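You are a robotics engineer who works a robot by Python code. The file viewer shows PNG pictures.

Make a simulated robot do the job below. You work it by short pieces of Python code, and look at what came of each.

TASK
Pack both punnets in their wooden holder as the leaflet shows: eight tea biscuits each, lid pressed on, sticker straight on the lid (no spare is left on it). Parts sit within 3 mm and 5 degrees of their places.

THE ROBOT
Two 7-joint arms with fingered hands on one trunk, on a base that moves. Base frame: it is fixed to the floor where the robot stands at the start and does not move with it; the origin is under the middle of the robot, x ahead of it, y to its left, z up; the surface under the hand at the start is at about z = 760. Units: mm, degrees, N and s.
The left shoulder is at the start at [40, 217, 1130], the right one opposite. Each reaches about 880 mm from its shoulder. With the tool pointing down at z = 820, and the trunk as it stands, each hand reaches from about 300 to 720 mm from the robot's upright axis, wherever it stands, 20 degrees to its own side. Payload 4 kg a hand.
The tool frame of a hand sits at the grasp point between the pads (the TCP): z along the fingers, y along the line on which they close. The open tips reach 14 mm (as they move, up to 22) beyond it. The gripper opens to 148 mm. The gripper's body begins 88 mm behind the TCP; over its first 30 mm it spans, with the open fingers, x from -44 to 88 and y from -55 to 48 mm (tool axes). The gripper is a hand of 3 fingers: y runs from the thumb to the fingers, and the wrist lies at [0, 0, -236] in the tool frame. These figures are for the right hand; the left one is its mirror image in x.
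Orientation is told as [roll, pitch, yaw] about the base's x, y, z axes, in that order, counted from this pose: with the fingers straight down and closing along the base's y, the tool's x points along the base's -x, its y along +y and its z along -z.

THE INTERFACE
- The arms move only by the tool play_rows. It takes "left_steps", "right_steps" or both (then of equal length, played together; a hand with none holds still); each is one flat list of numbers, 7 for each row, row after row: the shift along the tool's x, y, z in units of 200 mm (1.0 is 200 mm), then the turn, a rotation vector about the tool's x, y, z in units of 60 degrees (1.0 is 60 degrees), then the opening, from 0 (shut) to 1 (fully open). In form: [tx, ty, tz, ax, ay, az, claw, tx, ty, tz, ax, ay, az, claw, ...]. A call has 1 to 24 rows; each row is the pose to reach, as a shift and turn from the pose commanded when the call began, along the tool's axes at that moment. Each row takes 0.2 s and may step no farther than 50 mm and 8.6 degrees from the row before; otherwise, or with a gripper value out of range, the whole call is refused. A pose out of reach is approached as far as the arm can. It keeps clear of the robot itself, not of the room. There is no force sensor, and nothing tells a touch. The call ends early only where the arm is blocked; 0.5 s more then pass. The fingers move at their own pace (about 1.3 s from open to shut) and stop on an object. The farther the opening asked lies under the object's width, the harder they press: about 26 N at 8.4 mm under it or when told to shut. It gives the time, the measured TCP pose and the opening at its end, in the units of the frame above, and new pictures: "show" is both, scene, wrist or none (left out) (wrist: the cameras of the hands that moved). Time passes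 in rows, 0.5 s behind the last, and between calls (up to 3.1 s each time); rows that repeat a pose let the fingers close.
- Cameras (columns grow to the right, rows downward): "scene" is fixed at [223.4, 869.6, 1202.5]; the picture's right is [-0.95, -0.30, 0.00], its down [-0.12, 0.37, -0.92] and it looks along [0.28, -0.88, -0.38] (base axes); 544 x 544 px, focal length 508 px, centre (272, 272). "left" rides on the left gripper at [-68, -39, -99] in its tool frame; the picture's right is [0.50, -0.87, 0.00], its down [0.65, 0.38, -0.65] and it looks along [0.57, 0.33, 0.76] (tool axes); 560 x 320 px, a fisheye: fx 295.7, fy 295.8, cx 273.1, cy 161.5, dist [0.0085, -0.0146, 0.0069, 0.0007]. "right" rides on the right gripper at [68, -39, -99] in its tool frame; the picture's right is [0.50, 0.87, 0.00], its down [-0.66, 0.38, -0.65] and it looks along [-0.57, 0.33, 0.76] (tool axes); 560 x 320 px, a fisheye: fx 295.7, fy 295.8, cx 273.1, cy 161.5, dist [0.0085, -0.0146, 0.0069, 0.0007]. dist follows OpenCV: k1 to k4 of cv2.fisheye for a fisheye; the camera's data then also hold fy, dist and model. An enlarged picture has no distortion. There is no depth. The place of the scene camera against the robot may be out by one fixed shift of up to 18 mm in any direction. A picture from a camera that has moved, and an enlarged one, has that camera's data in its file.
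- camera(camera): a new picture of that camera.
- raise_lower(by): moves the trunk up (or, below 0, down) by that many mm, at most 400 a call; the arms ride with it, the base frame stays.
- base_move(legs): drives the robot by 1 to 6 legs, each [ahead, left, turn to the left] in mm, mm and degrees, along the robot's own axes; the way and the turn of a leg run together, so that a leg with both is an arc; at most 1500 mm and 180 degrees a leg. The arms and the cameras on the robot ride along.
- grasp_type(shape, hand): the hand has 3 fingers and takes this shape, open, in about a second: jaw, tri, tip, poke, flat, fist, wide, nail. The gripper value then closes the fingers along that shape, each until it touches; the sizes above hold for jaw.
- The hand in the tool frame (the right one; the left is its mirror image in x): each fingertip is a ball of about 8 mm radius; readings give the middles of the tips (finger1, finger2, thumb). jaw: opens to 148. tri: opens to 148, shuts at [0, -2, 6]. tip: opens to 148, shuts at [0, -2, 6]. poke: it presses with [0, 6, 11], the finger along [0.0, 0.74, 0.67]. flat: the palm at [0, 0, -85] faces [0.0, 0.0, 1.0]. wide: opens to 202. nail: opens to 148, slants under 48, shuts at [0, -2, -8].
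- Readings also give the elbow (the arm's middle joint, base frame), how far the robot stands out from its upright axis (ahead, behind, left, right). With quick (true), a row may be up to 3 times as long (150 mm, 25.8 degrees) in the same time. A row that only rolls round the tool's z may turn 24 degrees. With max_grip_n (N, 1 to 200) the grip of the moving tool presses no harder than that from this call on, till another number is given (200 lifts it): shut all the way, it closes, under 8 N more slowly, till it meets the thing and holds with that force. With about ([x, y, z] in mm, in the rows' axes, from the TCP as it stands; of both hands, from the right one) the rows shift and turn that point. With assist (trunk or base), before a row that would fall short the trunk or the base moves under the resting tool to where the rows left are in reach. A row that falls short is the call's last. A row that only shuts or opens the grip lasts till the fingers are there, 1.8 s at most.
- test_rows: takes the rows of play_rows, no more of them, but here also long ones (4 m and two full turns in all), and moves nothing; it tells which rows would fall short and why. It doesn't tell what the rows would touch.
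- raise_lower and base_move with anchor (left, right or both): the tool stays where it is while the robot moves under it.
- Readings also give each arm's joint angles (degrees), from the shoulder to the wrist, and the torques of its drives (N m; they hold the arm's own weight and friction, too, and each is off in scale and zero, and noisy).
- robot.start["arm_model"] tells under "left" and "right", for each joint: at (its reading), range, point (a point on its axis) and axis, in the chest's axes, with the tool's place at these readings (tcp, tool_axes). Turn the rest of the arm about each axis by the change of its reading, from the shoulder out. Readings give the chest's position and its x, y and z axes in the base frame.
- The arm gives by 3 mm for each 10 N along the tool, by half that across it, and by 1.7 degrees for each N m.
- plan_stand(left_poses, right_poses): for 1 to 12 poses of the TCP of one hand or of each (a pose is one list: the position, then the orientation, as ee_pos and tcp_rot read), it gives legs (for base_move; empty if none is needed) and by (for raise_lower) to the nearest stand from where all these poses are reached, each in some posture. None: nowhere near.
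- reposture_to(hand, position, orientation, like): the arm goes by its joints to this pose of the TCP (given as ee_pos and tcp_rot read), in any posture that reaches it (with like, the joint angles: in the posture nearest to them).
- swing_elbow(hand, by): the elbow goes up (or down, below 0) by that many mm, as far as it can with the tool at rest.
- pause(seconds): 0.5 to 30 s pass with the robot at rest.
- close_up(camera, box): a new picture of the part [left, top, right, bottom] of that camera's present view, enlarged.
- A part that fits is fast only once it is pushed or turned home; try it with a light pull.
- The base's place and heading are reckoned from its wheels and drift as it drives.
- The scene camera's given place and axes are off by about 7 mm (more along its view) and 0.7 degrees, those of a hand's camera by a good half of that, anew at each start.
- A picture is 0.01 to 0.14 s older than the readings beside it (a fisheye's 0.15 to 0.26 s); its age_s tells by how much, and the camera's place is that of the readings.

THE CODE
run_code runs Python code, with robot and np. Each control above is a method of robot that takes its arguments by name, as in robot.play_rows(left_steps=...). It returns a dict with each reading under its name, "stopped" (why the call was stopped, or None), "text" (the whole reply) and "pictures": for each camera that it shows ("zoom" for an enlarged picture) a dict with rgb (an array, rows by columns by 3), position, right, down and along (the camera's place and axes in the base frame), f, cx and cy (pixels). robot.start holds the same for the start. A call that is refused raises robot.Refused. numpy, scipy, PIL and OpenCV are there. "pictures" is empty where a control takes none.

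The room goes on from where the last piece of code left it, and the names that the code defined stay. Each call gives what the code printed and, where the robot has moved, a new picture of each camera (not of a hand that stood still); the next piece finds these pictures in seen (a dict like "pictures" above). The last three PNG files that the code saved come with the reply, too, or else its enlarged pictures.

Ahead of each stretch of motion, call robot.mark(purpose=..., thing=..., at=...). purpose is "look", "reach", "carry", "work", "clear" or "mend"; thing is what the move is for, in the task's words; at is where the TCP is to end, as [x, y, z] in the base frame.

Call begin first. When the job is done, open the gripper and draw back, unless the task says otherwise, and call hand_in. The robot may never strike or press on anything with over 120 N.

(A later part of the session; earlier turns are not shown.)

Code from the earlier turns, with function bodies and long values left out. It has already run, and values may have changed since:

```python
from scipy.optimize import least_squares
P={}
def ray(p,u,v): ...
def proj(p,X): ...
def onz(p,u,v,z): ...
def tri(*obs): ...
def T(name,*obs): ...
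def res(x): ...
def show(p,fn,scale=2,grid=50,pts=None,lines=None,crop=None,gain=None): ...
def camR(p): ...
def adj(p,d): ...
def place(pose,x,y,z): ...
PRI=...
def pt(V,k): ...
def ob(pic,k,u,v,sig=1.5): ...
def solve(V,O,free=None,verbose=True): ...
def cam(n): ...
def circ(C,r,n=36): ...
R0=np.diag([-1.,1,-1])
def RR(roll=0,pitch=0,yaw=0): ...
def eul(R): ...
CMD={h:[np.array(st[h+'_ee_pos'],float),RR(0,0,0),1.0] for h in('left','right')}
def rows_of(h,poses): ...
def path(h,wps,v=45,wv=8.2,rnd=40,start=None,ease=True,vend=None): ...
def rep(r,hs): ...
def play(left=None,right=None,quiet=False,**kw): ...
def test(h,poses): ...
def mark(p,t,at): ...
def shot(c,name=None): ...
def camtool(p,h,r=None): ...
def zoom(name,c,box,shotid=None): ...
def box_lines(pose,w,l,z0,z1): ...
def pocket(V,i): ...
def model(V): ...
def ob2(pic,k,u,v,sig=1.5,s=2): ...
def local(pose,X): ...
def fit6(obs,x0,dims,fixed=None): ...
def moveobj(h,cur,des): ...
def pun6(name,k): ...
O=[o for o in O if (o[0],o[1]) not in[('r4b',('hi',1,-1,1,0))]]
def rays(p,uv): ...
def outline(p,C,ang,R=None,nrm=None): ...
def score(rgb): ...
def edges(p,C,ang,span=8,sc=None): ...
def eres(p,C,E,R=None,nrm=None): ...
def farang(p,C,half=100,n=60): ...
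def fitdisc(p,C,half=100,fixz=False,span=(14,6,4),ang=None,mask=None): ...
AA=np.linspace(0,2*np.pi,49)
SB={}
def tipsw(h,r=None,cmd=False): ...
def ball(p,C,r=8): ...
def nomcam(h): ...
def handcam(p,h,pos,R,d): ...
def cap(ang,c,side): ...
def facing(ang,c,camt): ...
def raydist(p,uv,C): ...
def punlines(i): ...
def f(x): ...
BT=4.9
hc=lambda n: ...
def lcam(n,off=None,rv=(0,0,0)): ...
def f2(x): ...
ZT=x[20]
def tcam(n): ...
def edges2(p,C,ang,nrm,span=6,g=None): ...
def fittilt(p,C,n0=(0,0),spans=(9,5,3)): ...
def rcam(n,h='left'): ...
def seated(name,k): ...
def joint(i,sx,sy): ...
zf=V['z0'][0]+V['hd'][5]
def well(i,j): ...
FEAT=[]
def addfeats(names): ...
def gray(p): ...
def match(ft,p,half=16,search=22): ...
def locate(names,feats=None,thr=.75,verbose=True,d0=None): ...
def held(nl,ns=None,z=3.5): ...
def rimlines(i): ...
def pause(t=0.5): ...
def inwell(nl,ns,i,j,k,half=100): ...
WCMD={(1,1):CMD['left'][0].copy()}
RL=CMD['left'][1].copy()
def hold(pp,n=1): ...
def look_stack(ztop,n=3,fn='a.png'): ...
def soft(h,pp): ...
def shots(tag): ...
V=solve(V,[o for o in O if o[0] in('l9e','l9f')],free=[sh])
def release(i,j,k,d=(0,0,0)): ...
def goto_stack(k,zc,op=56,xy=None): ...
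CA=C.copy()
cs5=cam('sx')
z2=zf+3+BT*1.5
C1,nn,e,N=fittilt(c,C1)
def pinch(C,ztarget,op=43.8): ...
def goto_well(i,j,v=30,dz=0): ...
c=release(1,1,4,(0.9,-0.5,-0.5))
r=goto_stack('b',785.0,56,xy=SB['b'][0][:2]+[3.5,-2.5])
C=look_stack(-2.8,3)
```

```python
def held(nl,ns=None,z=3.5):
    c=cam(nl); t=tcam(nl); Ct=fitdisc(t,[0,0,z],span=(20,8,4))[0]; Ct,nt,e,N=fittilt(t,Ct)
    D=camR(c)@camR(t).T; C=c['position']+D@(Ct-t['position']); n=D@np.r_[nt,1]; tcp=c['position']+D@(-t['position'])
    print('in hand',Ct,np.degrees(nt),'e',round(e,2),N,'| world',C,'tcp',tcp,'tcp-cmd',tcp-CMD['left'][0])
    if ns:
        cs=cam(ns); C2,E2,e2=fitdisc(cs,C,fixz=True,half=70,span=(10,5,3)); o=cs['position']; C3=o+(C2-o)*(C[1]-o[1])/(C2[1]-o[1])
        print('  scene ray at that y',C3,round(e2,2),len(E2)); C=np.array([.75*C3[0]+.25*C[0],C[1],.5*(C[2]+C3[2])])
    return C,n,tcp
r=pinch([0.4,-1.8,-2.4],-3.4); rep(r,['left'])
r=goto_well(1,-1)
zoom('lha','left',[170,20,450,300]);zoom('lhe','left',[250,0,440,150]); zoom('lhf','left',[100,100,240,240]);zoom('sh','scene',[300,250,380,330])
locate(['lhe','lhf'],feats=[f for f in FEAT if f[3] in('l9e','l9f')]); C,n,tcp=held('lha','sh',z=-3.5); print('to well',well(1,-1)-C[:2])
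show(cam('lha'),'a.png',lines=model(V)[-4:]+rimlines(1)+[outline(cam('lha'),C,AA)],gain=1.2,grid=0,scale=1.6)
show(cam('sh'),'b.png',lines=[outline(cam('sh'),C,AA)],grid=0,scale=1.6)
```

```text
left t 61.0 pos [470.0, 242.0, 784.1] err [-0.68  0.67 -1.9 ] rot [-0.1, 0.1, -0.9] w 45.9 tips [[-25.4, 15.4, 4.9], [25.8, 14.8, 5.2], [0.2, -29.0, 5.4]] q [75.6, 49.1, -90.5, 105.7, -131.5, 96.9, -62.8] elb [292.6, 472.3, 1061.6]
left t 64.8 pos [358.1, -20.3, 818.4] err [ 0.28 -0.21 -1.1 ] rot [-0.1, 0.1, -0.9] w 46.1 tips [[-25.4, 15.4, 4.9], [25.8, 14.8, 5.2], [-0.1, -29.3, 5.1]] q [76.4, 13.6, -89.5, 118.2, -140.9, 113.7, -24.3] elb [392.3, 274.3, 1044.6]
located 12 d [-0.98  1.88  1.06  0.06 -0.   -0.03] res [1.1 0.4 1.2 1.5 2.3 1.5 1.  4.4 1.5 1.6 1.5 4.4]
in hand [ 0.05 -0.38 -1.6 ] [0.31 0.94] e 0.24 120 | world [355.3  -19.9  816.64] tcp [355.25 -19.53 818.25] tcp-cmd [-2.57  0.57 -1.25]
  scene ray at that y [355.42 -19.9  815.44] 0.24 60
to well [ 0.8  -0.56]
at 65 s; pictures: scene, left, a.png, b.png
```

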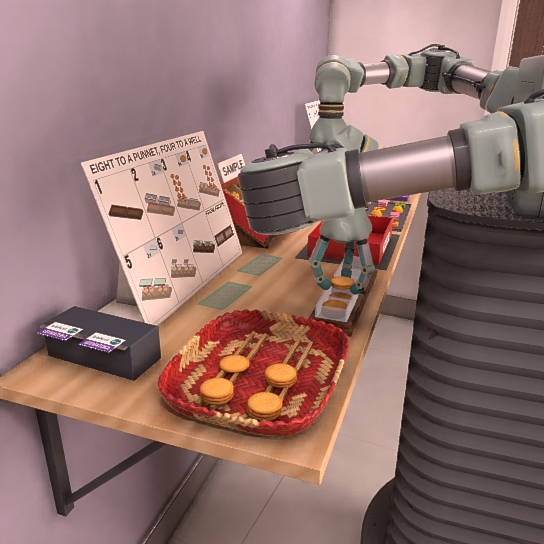

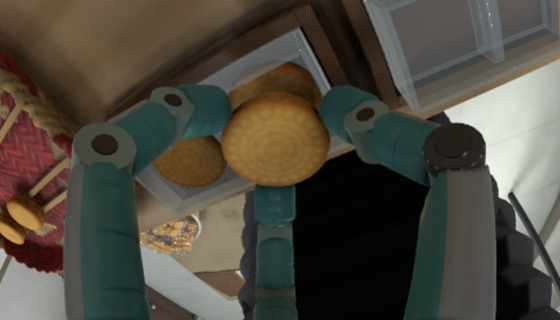

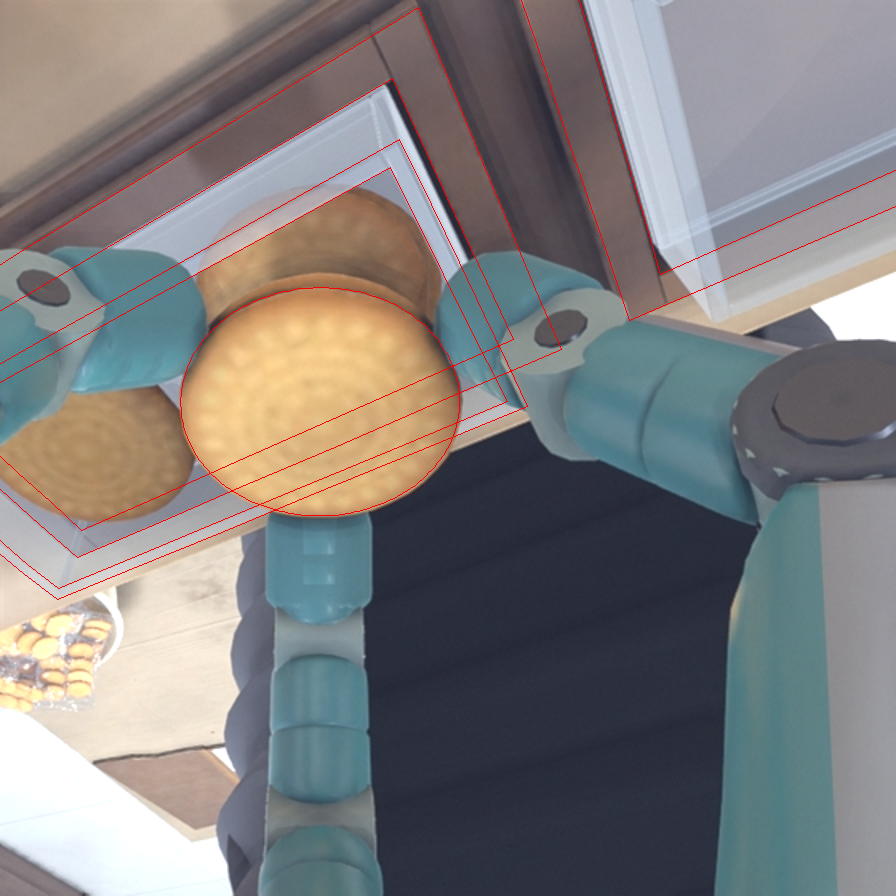

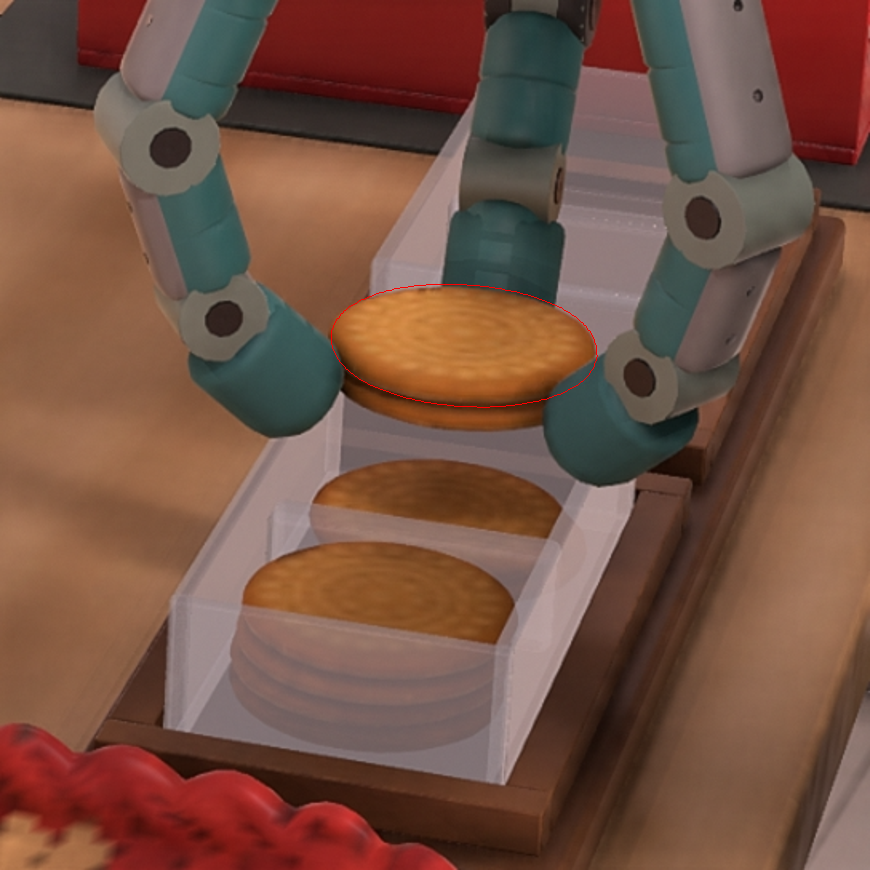

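```python
c=release(1,-1,4,(0.8,-0.5,0)); show(c,'b.png',grid=0,scale=1.3)
zoom('sx','scene',[312,272,362,322]); show(cam('sx'),'c.png',grid=0,scale=1.4,gain=1.3,lines=[outline(cam('sx'),np.r_[well(1,j),zf+3+BT*3.5],AA) for j in(1,-1)])
r=goto_stack('e',780.0,56,xy=SB['e'][0][:2]+[2.2,-3.5]); C=look_stack(2,3)
```

```text
left t 69.6 pos [392.0, 255.1, 780.9] err [-0.39  0.03  0.9 ] rot [-0.2, 0.1, -0.9] w 57.3 tips [[-31.3, 17.8, 6.1], [32.2, 18.5, 5.5], [0.6, -35.5, 6.2]] q [72.2, 57.5, -91.6, 122.2, -136.1, 96.3, -54.0] elb [248.6, 505.5, 1060.9]
top in hand [1.16 1.41 0.73] 0.28 | tilt fit [0.87 1.51 0.54] [-0.45 -0.23] 0.28 113
at 70 s; pictures: scene, left, b.png, c.png, a.png
```

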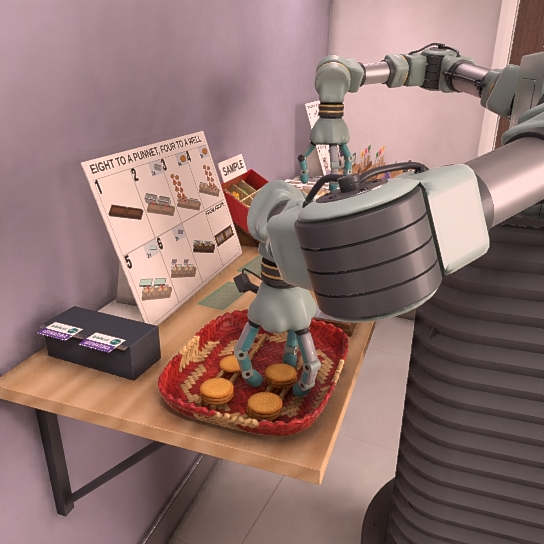

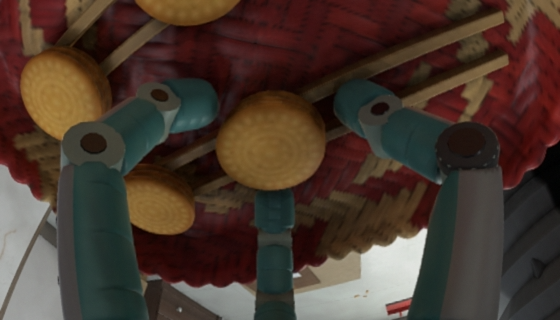

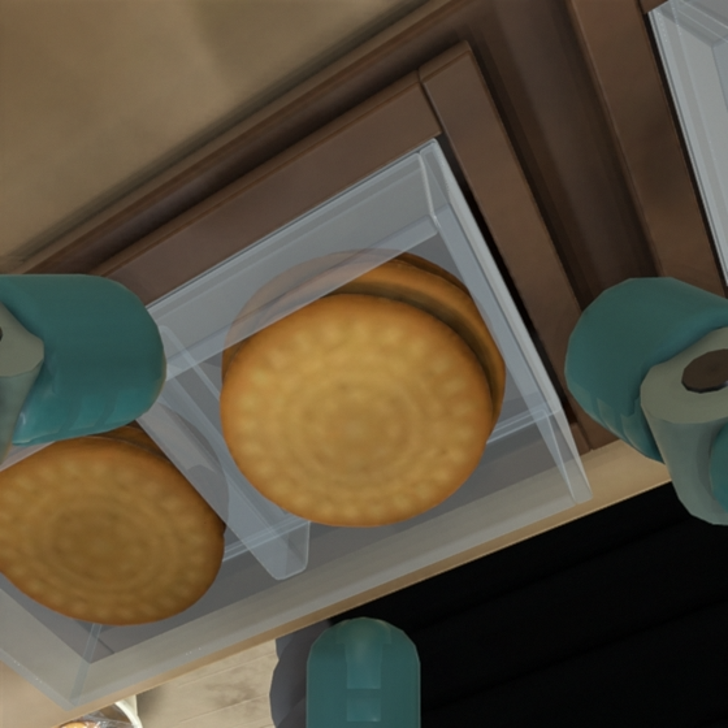

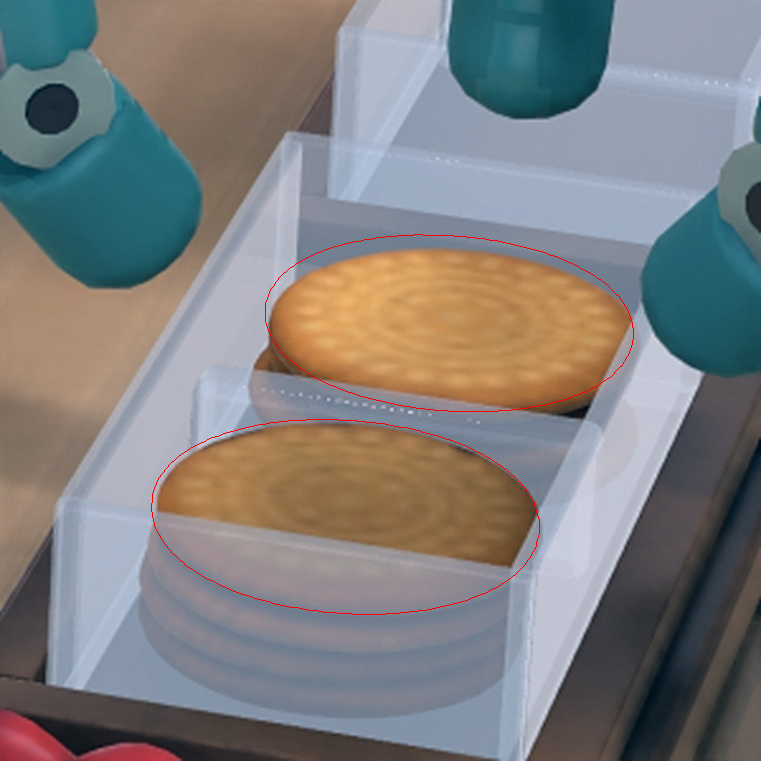

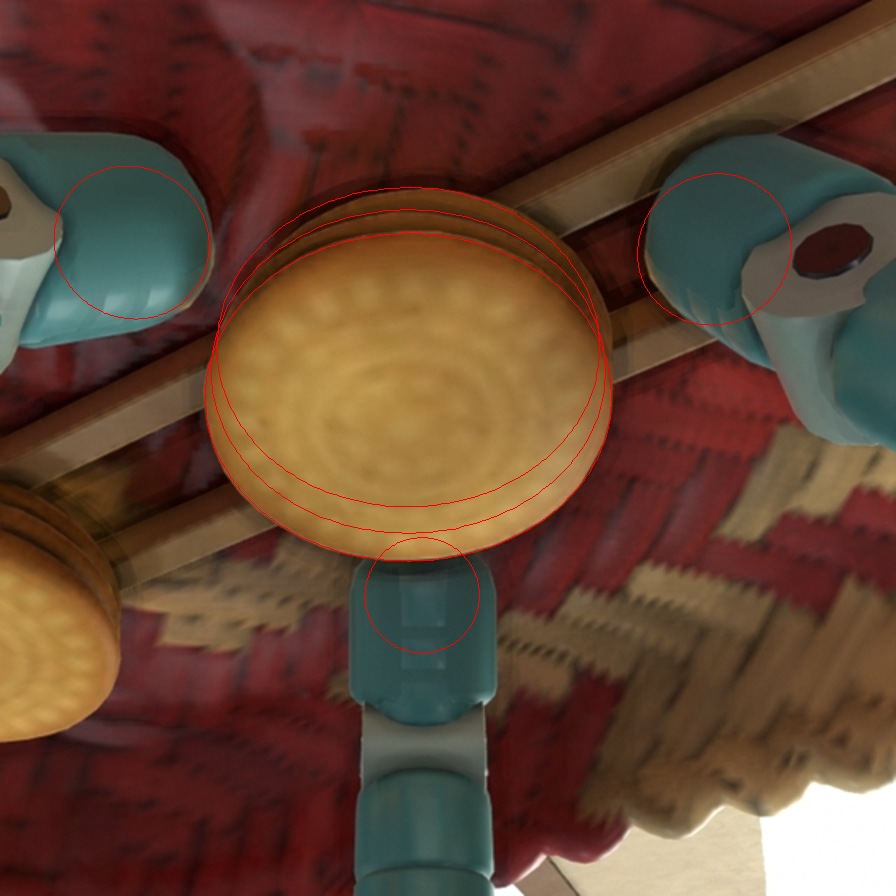

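```python
r=pinch([0.6,0.9,0.6],2.0); rep(r,['left'])
r=goto_well(-1,1,v=28)
zoom('lia','left',[170,20,450,300]);zoom('lib','left',[340,0,500,130]);zoom('lic','left',[165,10,345,190]);zoom('lid_','left',[60,110,240,270]);zoom('si','scene',[305,240,385,320])
for n_,fn in(('lib','a.png'),('lic','b.png'),('lid_','c.png')): show(cam(n_),fn,lines=model(V)[-4:]+rimlines(1)+rimlines(-1),gain=1.4)
```

```text
left t 70.7 pos [392.5, 256.3, 776.6] err [-0.51  0.34 -2.  ] rot [-0.1, 0.1, -0.9] w 47.1 tips [[-24.9, 15.1, 5.2], [26.1, 14.8, 5.2], [0.0, -29.8, 5.0]] q [72.0, 57.5, -91.6, 121.9, -136.2, 96.1, -54.1] elb [248.6, 505.5, 1060.9]
left t 75.1 pos [358.4, -111.5, 818.3] err [ 0.56  0.58 -1.2 ] rot [-0.2, 0.1, -0.9] w 46.0 tips [[-24.9, 15.1, 5.2], [26.0, 15.2, 5.8], [-0.3, -28.0, 4.4]] q [76.8, -0.8, -89.8, 104.2, -140.4, 113.3, -23.6] elb [394.8, 179.7, 1045.5]
at 75 s; pictures: scene, left, a.png, b.png, c.png
```

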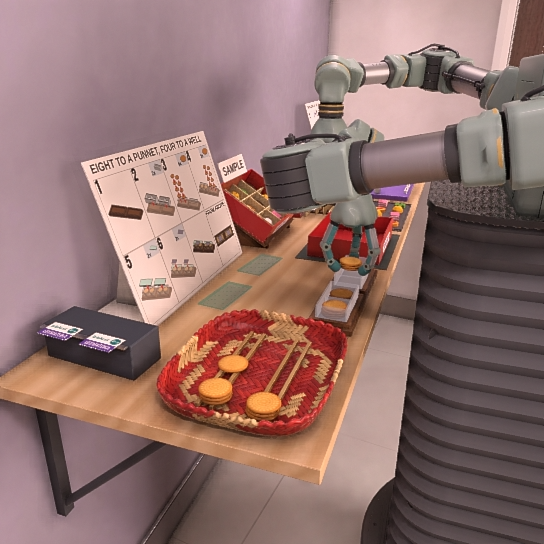

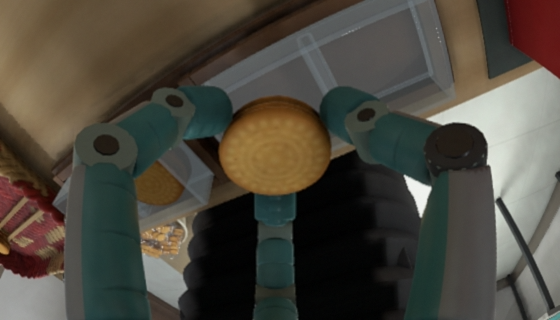

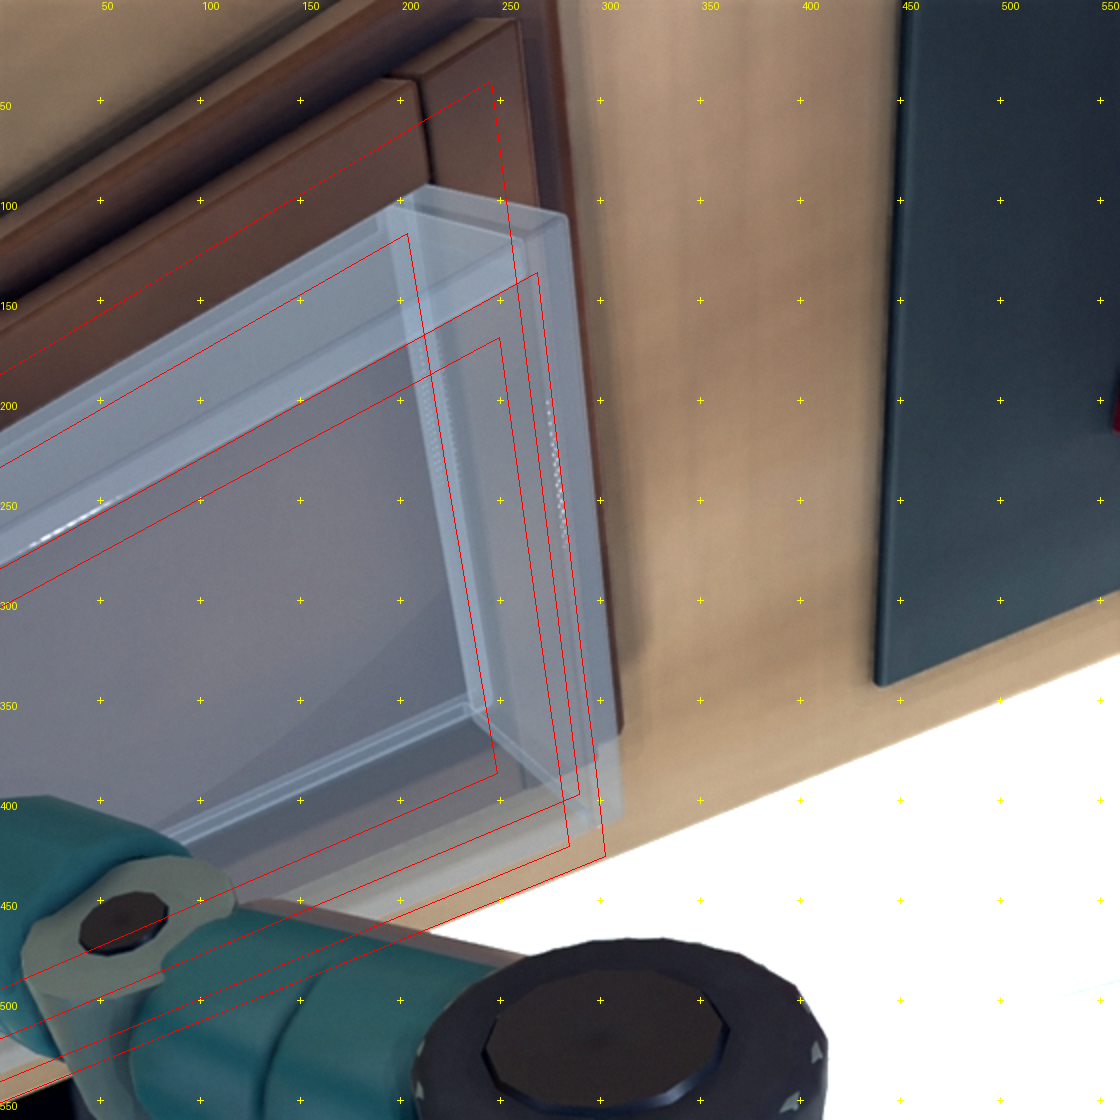

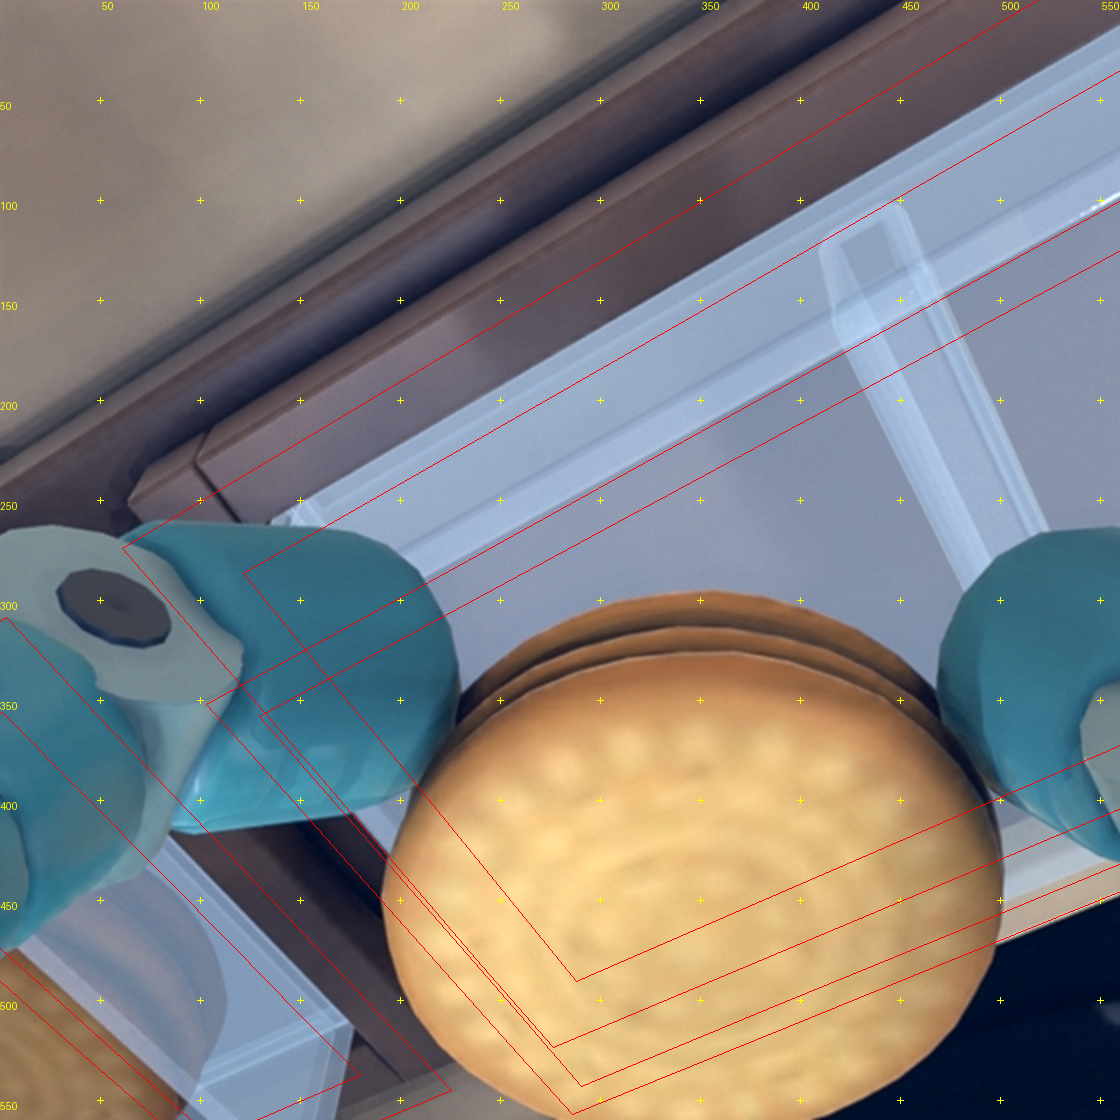

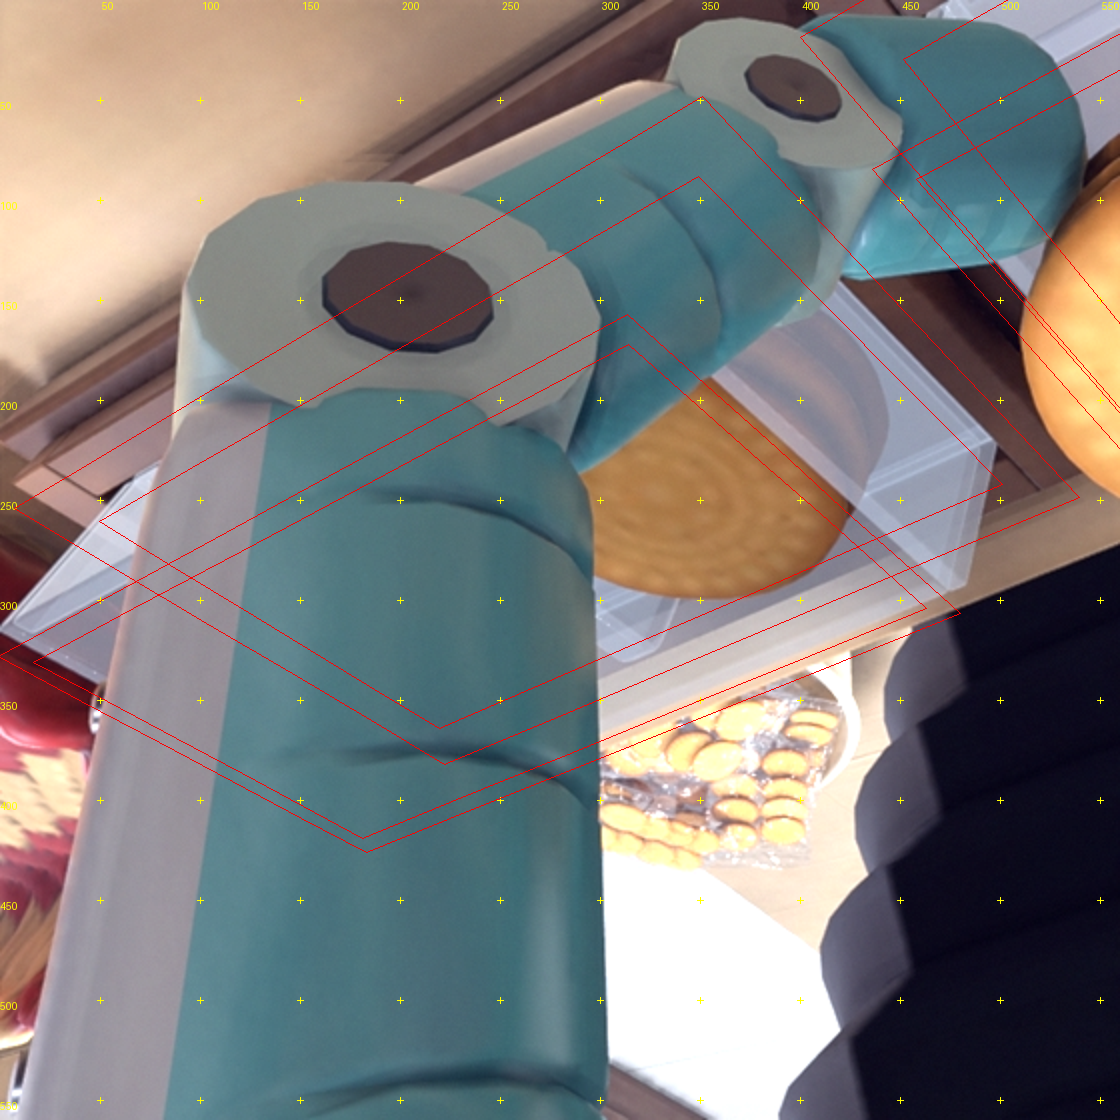

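```python
for n_,k,u,v in [('lib',('ho',-1,1,-1,1),521,20),('lib',joint(-1,1,-1),416,82),('lib',('hi',-1,1,-1,1),433,185),('lib',seated('w2',(1,-1,1)),568,216),('lib',seated('w2',(-1,-1,1)),623,816),('lib',joint(-1,-1,-1),526,790),
 ('lic',('ho',-1,1,1,1),128,503),('lic',joint(-1,1,1),196,461),('lic',joint(1,-1,-1),405,1083),('lic',('hi',1,-1,-1,1),368,1046),
 ('lid_',seated('w1',(-1,-1,1)),966,588),('lid_',('ho',1,1,1,1),15,484),('lid_',joint(1,1,1),47,466)]: ob2(n_,k,u,v)
sh='n_'+P['lib']['shot']; PRI[sh]=(np.zeros(6),np.array([3,3,3,.3,.3,.3]))
V=solve(V,[o for o in O if o[0] in('lib','lic','lid_')],free=[sh])
C,n,tcp=held('lia','si',z=3.5); print('to well',well(-1,1)-C[:2])
show(cam('lia'),'a.png',lines=model(V)[-4:]+rimlines(1)+rimlines(-1),gain=1.3,grid=0)
show(cam('si'),'b.png',lines=rimlines(-1)+[outline(cam('si'),C,AA)]+[outline(cam('si'),np.r_[well(1,j),zf+3+BT*3.5],AA) for j in(1,-1)],grid=0)
```

```text
cost 6.651475259088076 13
n_tl75.1 [-1.2   2.7   1.33 -0.32  0.03  0.03] +- [0.37 0.54 0.18 0.19 0.1  0.09]
in hand [-0.09 -0.15  4.21] [-1.4  -0.27] e 0.31 120 | world [ 355.49 -111.44  823.74] tcp [ 355.58 -111.26  819.54] tcp-cmd [-2.25  0.82  0.04]
  scene ray at that y [ 357.43 -111.44  822.45] 0.27 60
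to well [-1.54 -0.5 ]
at 75 s; pictures: a.png, b.png
```

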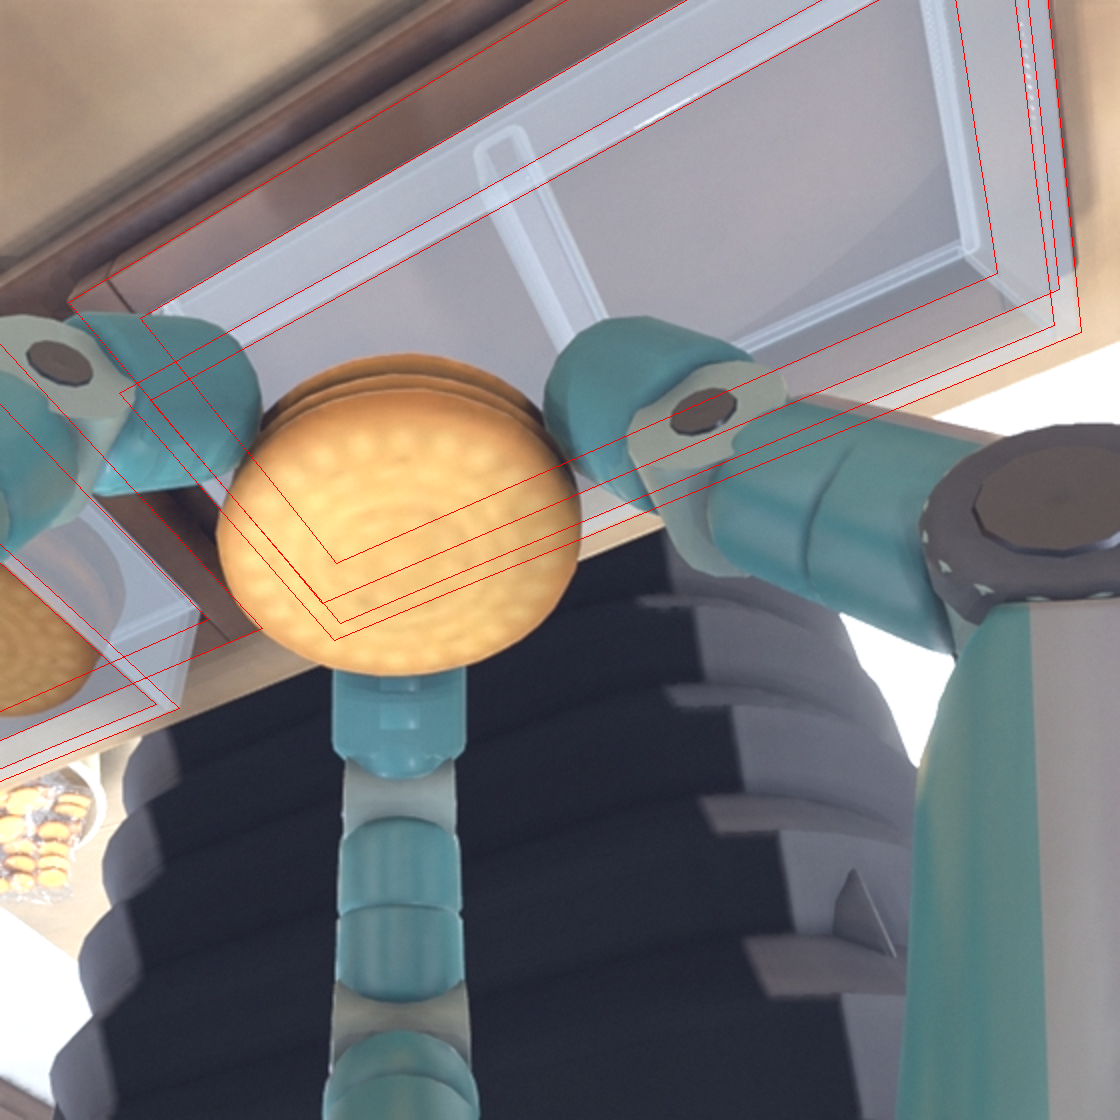

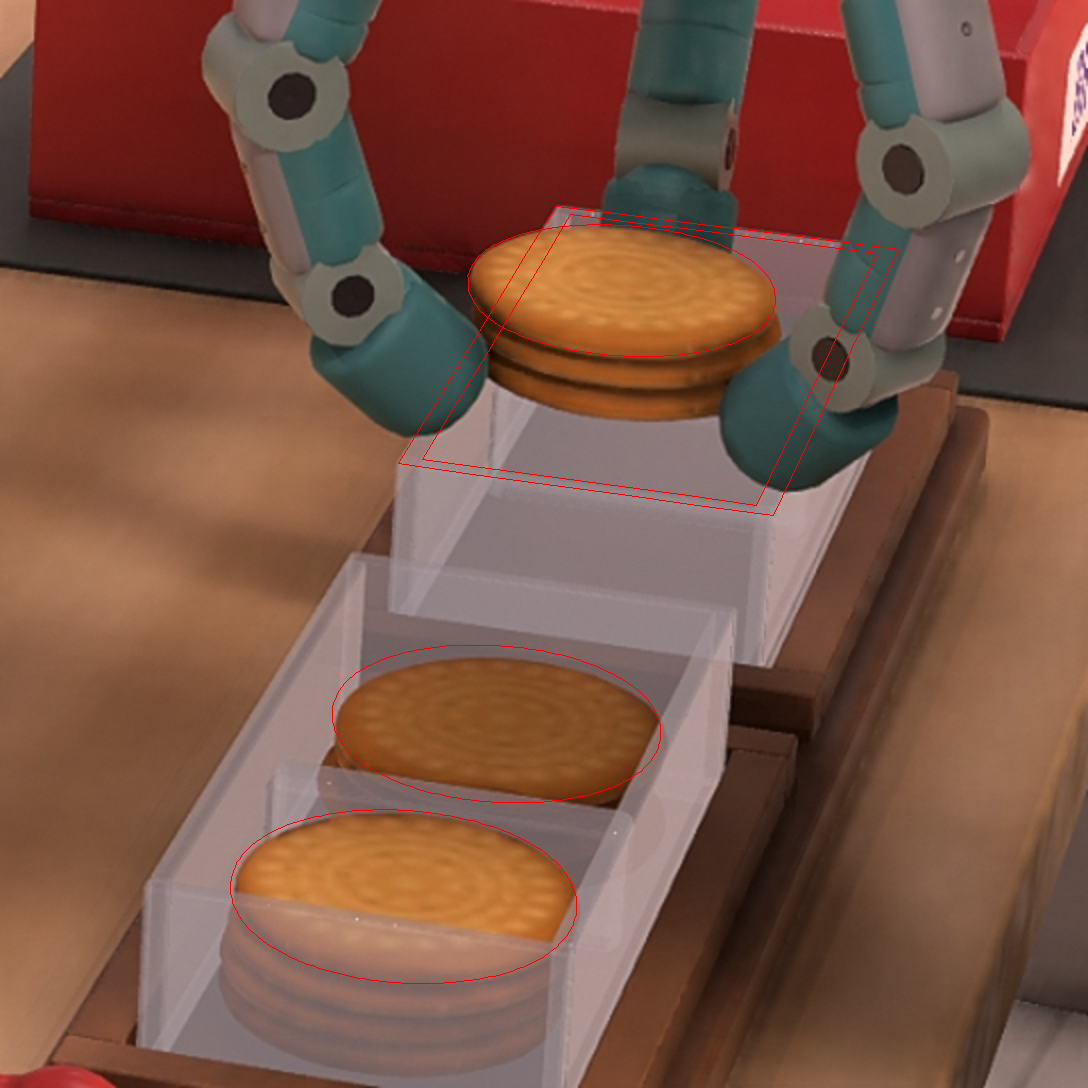

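```python
zoom('sx','scene',[320,278,360,318]); csx=cam('sx'); z4=zf+3+BT*3.5; W0=np.r_[well(1,-1),z4]
Cs=fitdisc(csx,W0+[0,2,0],fixz=True,half=85,span=(16,8,4))[0]
Es=edges(csx,Cs,farang(csx,Cs,88,50),4); En=edges(csx,Cs,farang(csx,Cs,40,20)+np.pi,14)
cl_=cam('lid_'); Cl,El,e=fitdisc(cl_,W0+[0,2,0],fixz=True,half=50,span=(10,6,3)); print('scene',Cs-W0,'left',Cl-W0,e,len(El),len(En))
s=least_squares(lambda x:np.r_[eres(csx,x[:3],Es,22.8,[x[3],x[4],1]),eres(csx,x[:3],En,22.8,[x[3],x[4],1]),eres(cl_,x[:3],El,22.8,[x[3],x[4],1])/2],np.r_[Cs,0,0],loss='cauchy'); print(s.x[:3]-W0,np.degrees(s.x[3:]),np.median(np.abs(s.fun)))
show(csx,'a.png',grid=0,gain=1.6,lines=[outline(csx,s.x[:3],AA,22.8,[s.x[3],s.x[4],1])])
zoom('rx','right',[215,232,275,292]); show(P['rx'],'b.png',grid=0,gain=1.6,scale=1.8)
zoom('lx','left',[120,140,220,225]); show(cam('lx'),'c.png',grid=0,gain=1.5,scale=1.8,lines=[outline(cam('lx'),W0-[0,0,BT*i],AA) for i in range(4)])
```

```text
scene [-1.69  4.08  0.  ] left [-0.52  0.07  0.  ] 0.15614575402680003 35 5
[-0.87  0.83 -1.1 ] [ 0.93 -1.16] 0.2415053605236785
at 75 s; pictures: a.png, b.png, c.png
```

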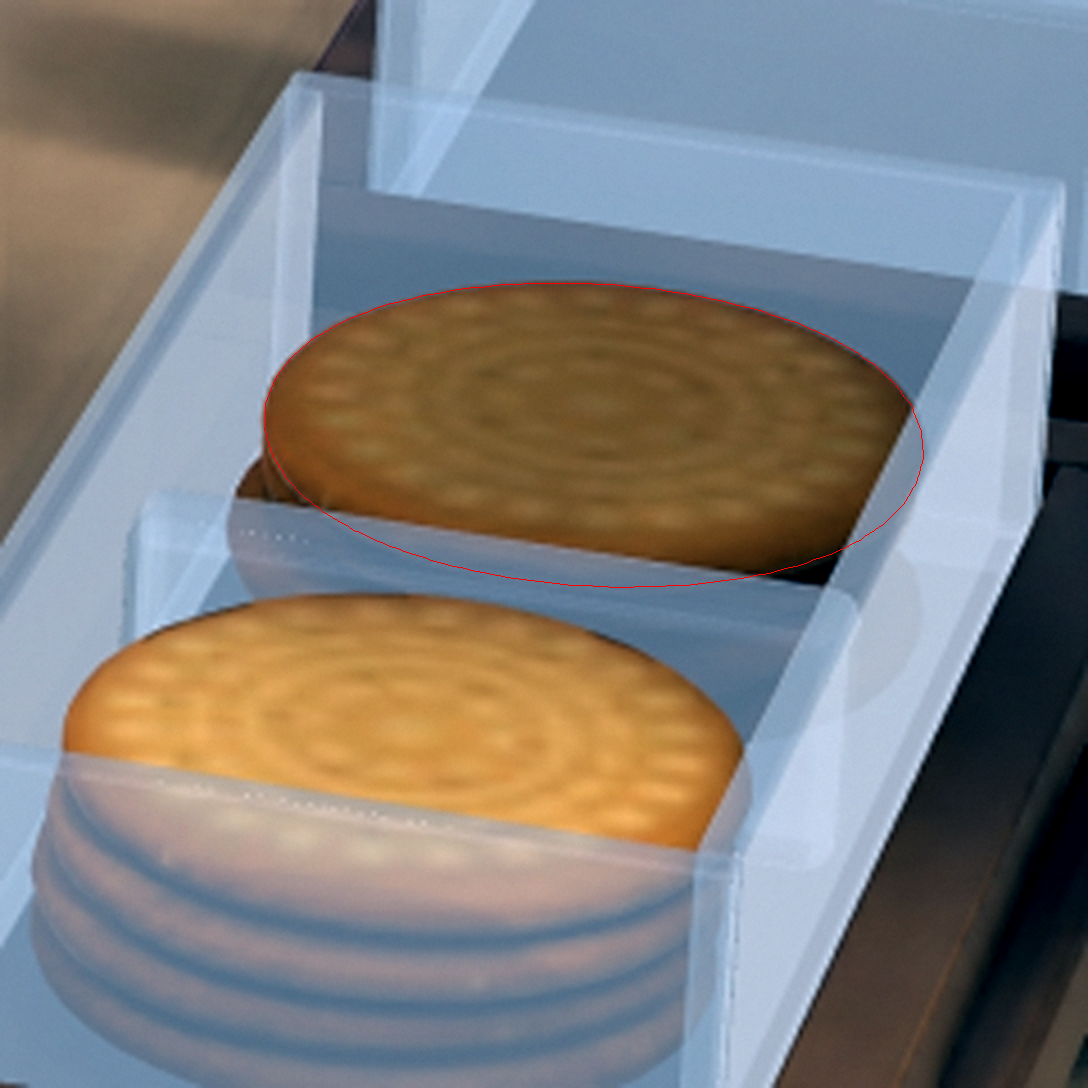

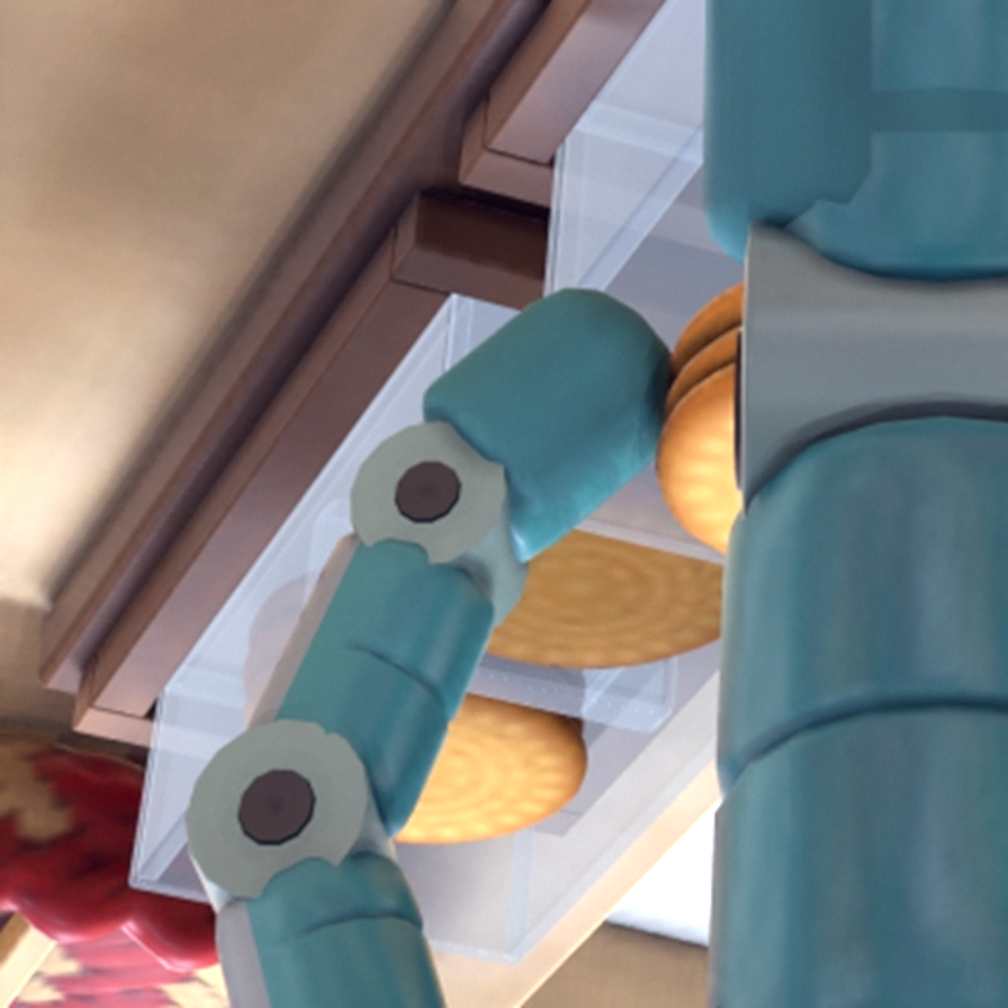

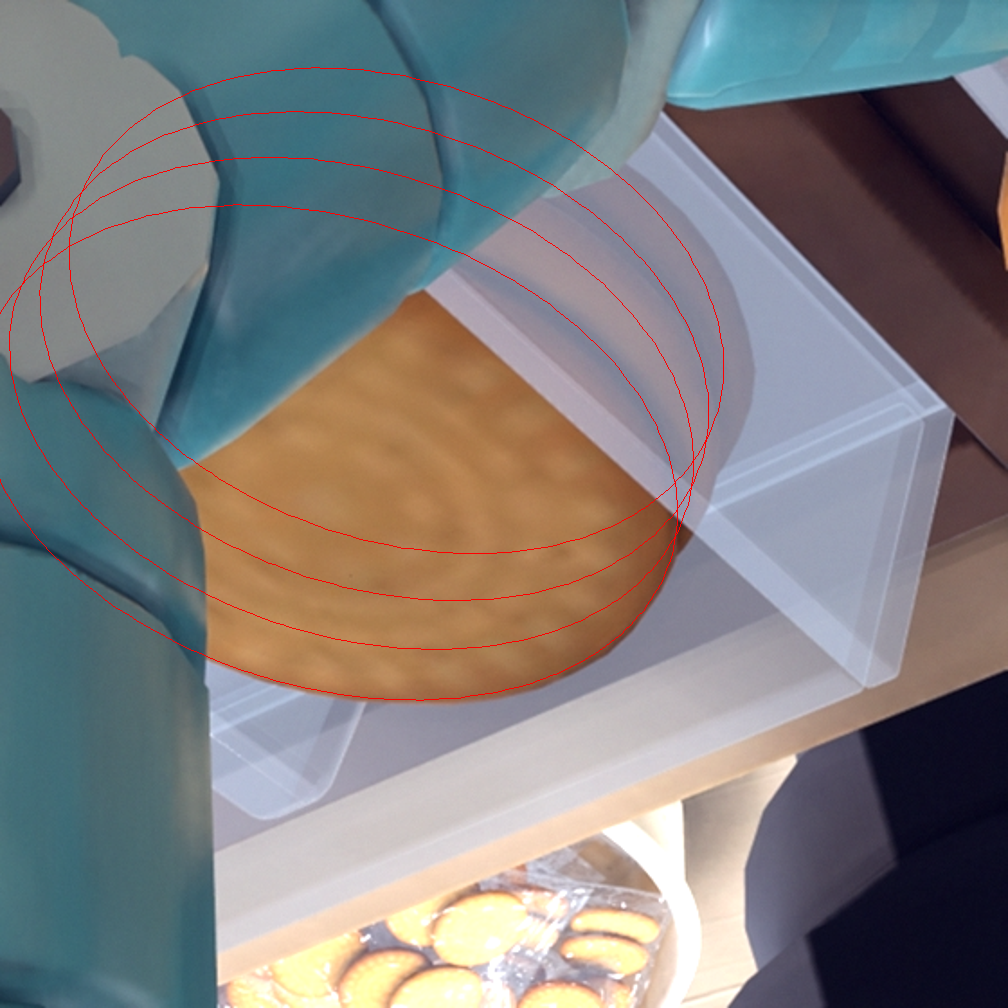

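```python
addfeats(['lib','lic','lid_'])
c=release(-1,1,3,(-1.0,-0.5,-1.5)); show(c,'b.png',grid=0,scale=1.3)
zoom('sx','scene',[322,255,372,305]); show(cam('sx'),'c.png',grid=0,scale=1.4,gain=1.3,lines=[outline(cam('sx'),np.r_[well(-1,1),zf+3+BT*k],AA) for k in(.5,2.5)])
zoom('sb','scene',[185,335,300,435]); csb=cam('sb')
for k,z in(('b',ZT-9.8),('c',ZT),('f',ZT)):
    Cn,E,e=fitdisc(csb,np.r_[SB[k][0][:2],z],fixz=True,half=90); print(k,Cn,Cn[:2]-SB[k][0][:2],round(e,2)); SB[k+'2']=(Cn,E)
r=goto_stack('b',781.5,55,xy=SB['b2'][0][:2]+[3.9,-4.0]); C=look_stack(-8,1)
```

```text
b [470.25 242.3  771.32] [ 3.45 -3.33] 0.26
c [464.57 320.66 781.12] [ 2.17 -2.18] 0.26
f [390.69 330.27 781.12] [ 2.17 -2.38] 0.48
left t 80.3 pos [472.1, 239.2, 782.1] err [-2.05  0.9   0.6 ] rot [-0.2, 0.1, -0.9] w 54.1 tips [[-31.5, 18.2, 6.5], [31.3, 17.7, 6.2], [0.2, -34.8, 5.6]] q [74.7, 48.2, -89.9, 104.5, -132.0, 96.9, -63.1] elb [296.4, 468.6, 1060.4]
top in hand [-0.22  3.7  -8.33] 0.57 | tilt fit [-0.78  4.1  -8.49] [-1.2   1.24] 0.31 120
at 80 s; pictures: scene, left, b.png, c.png, a.png
```

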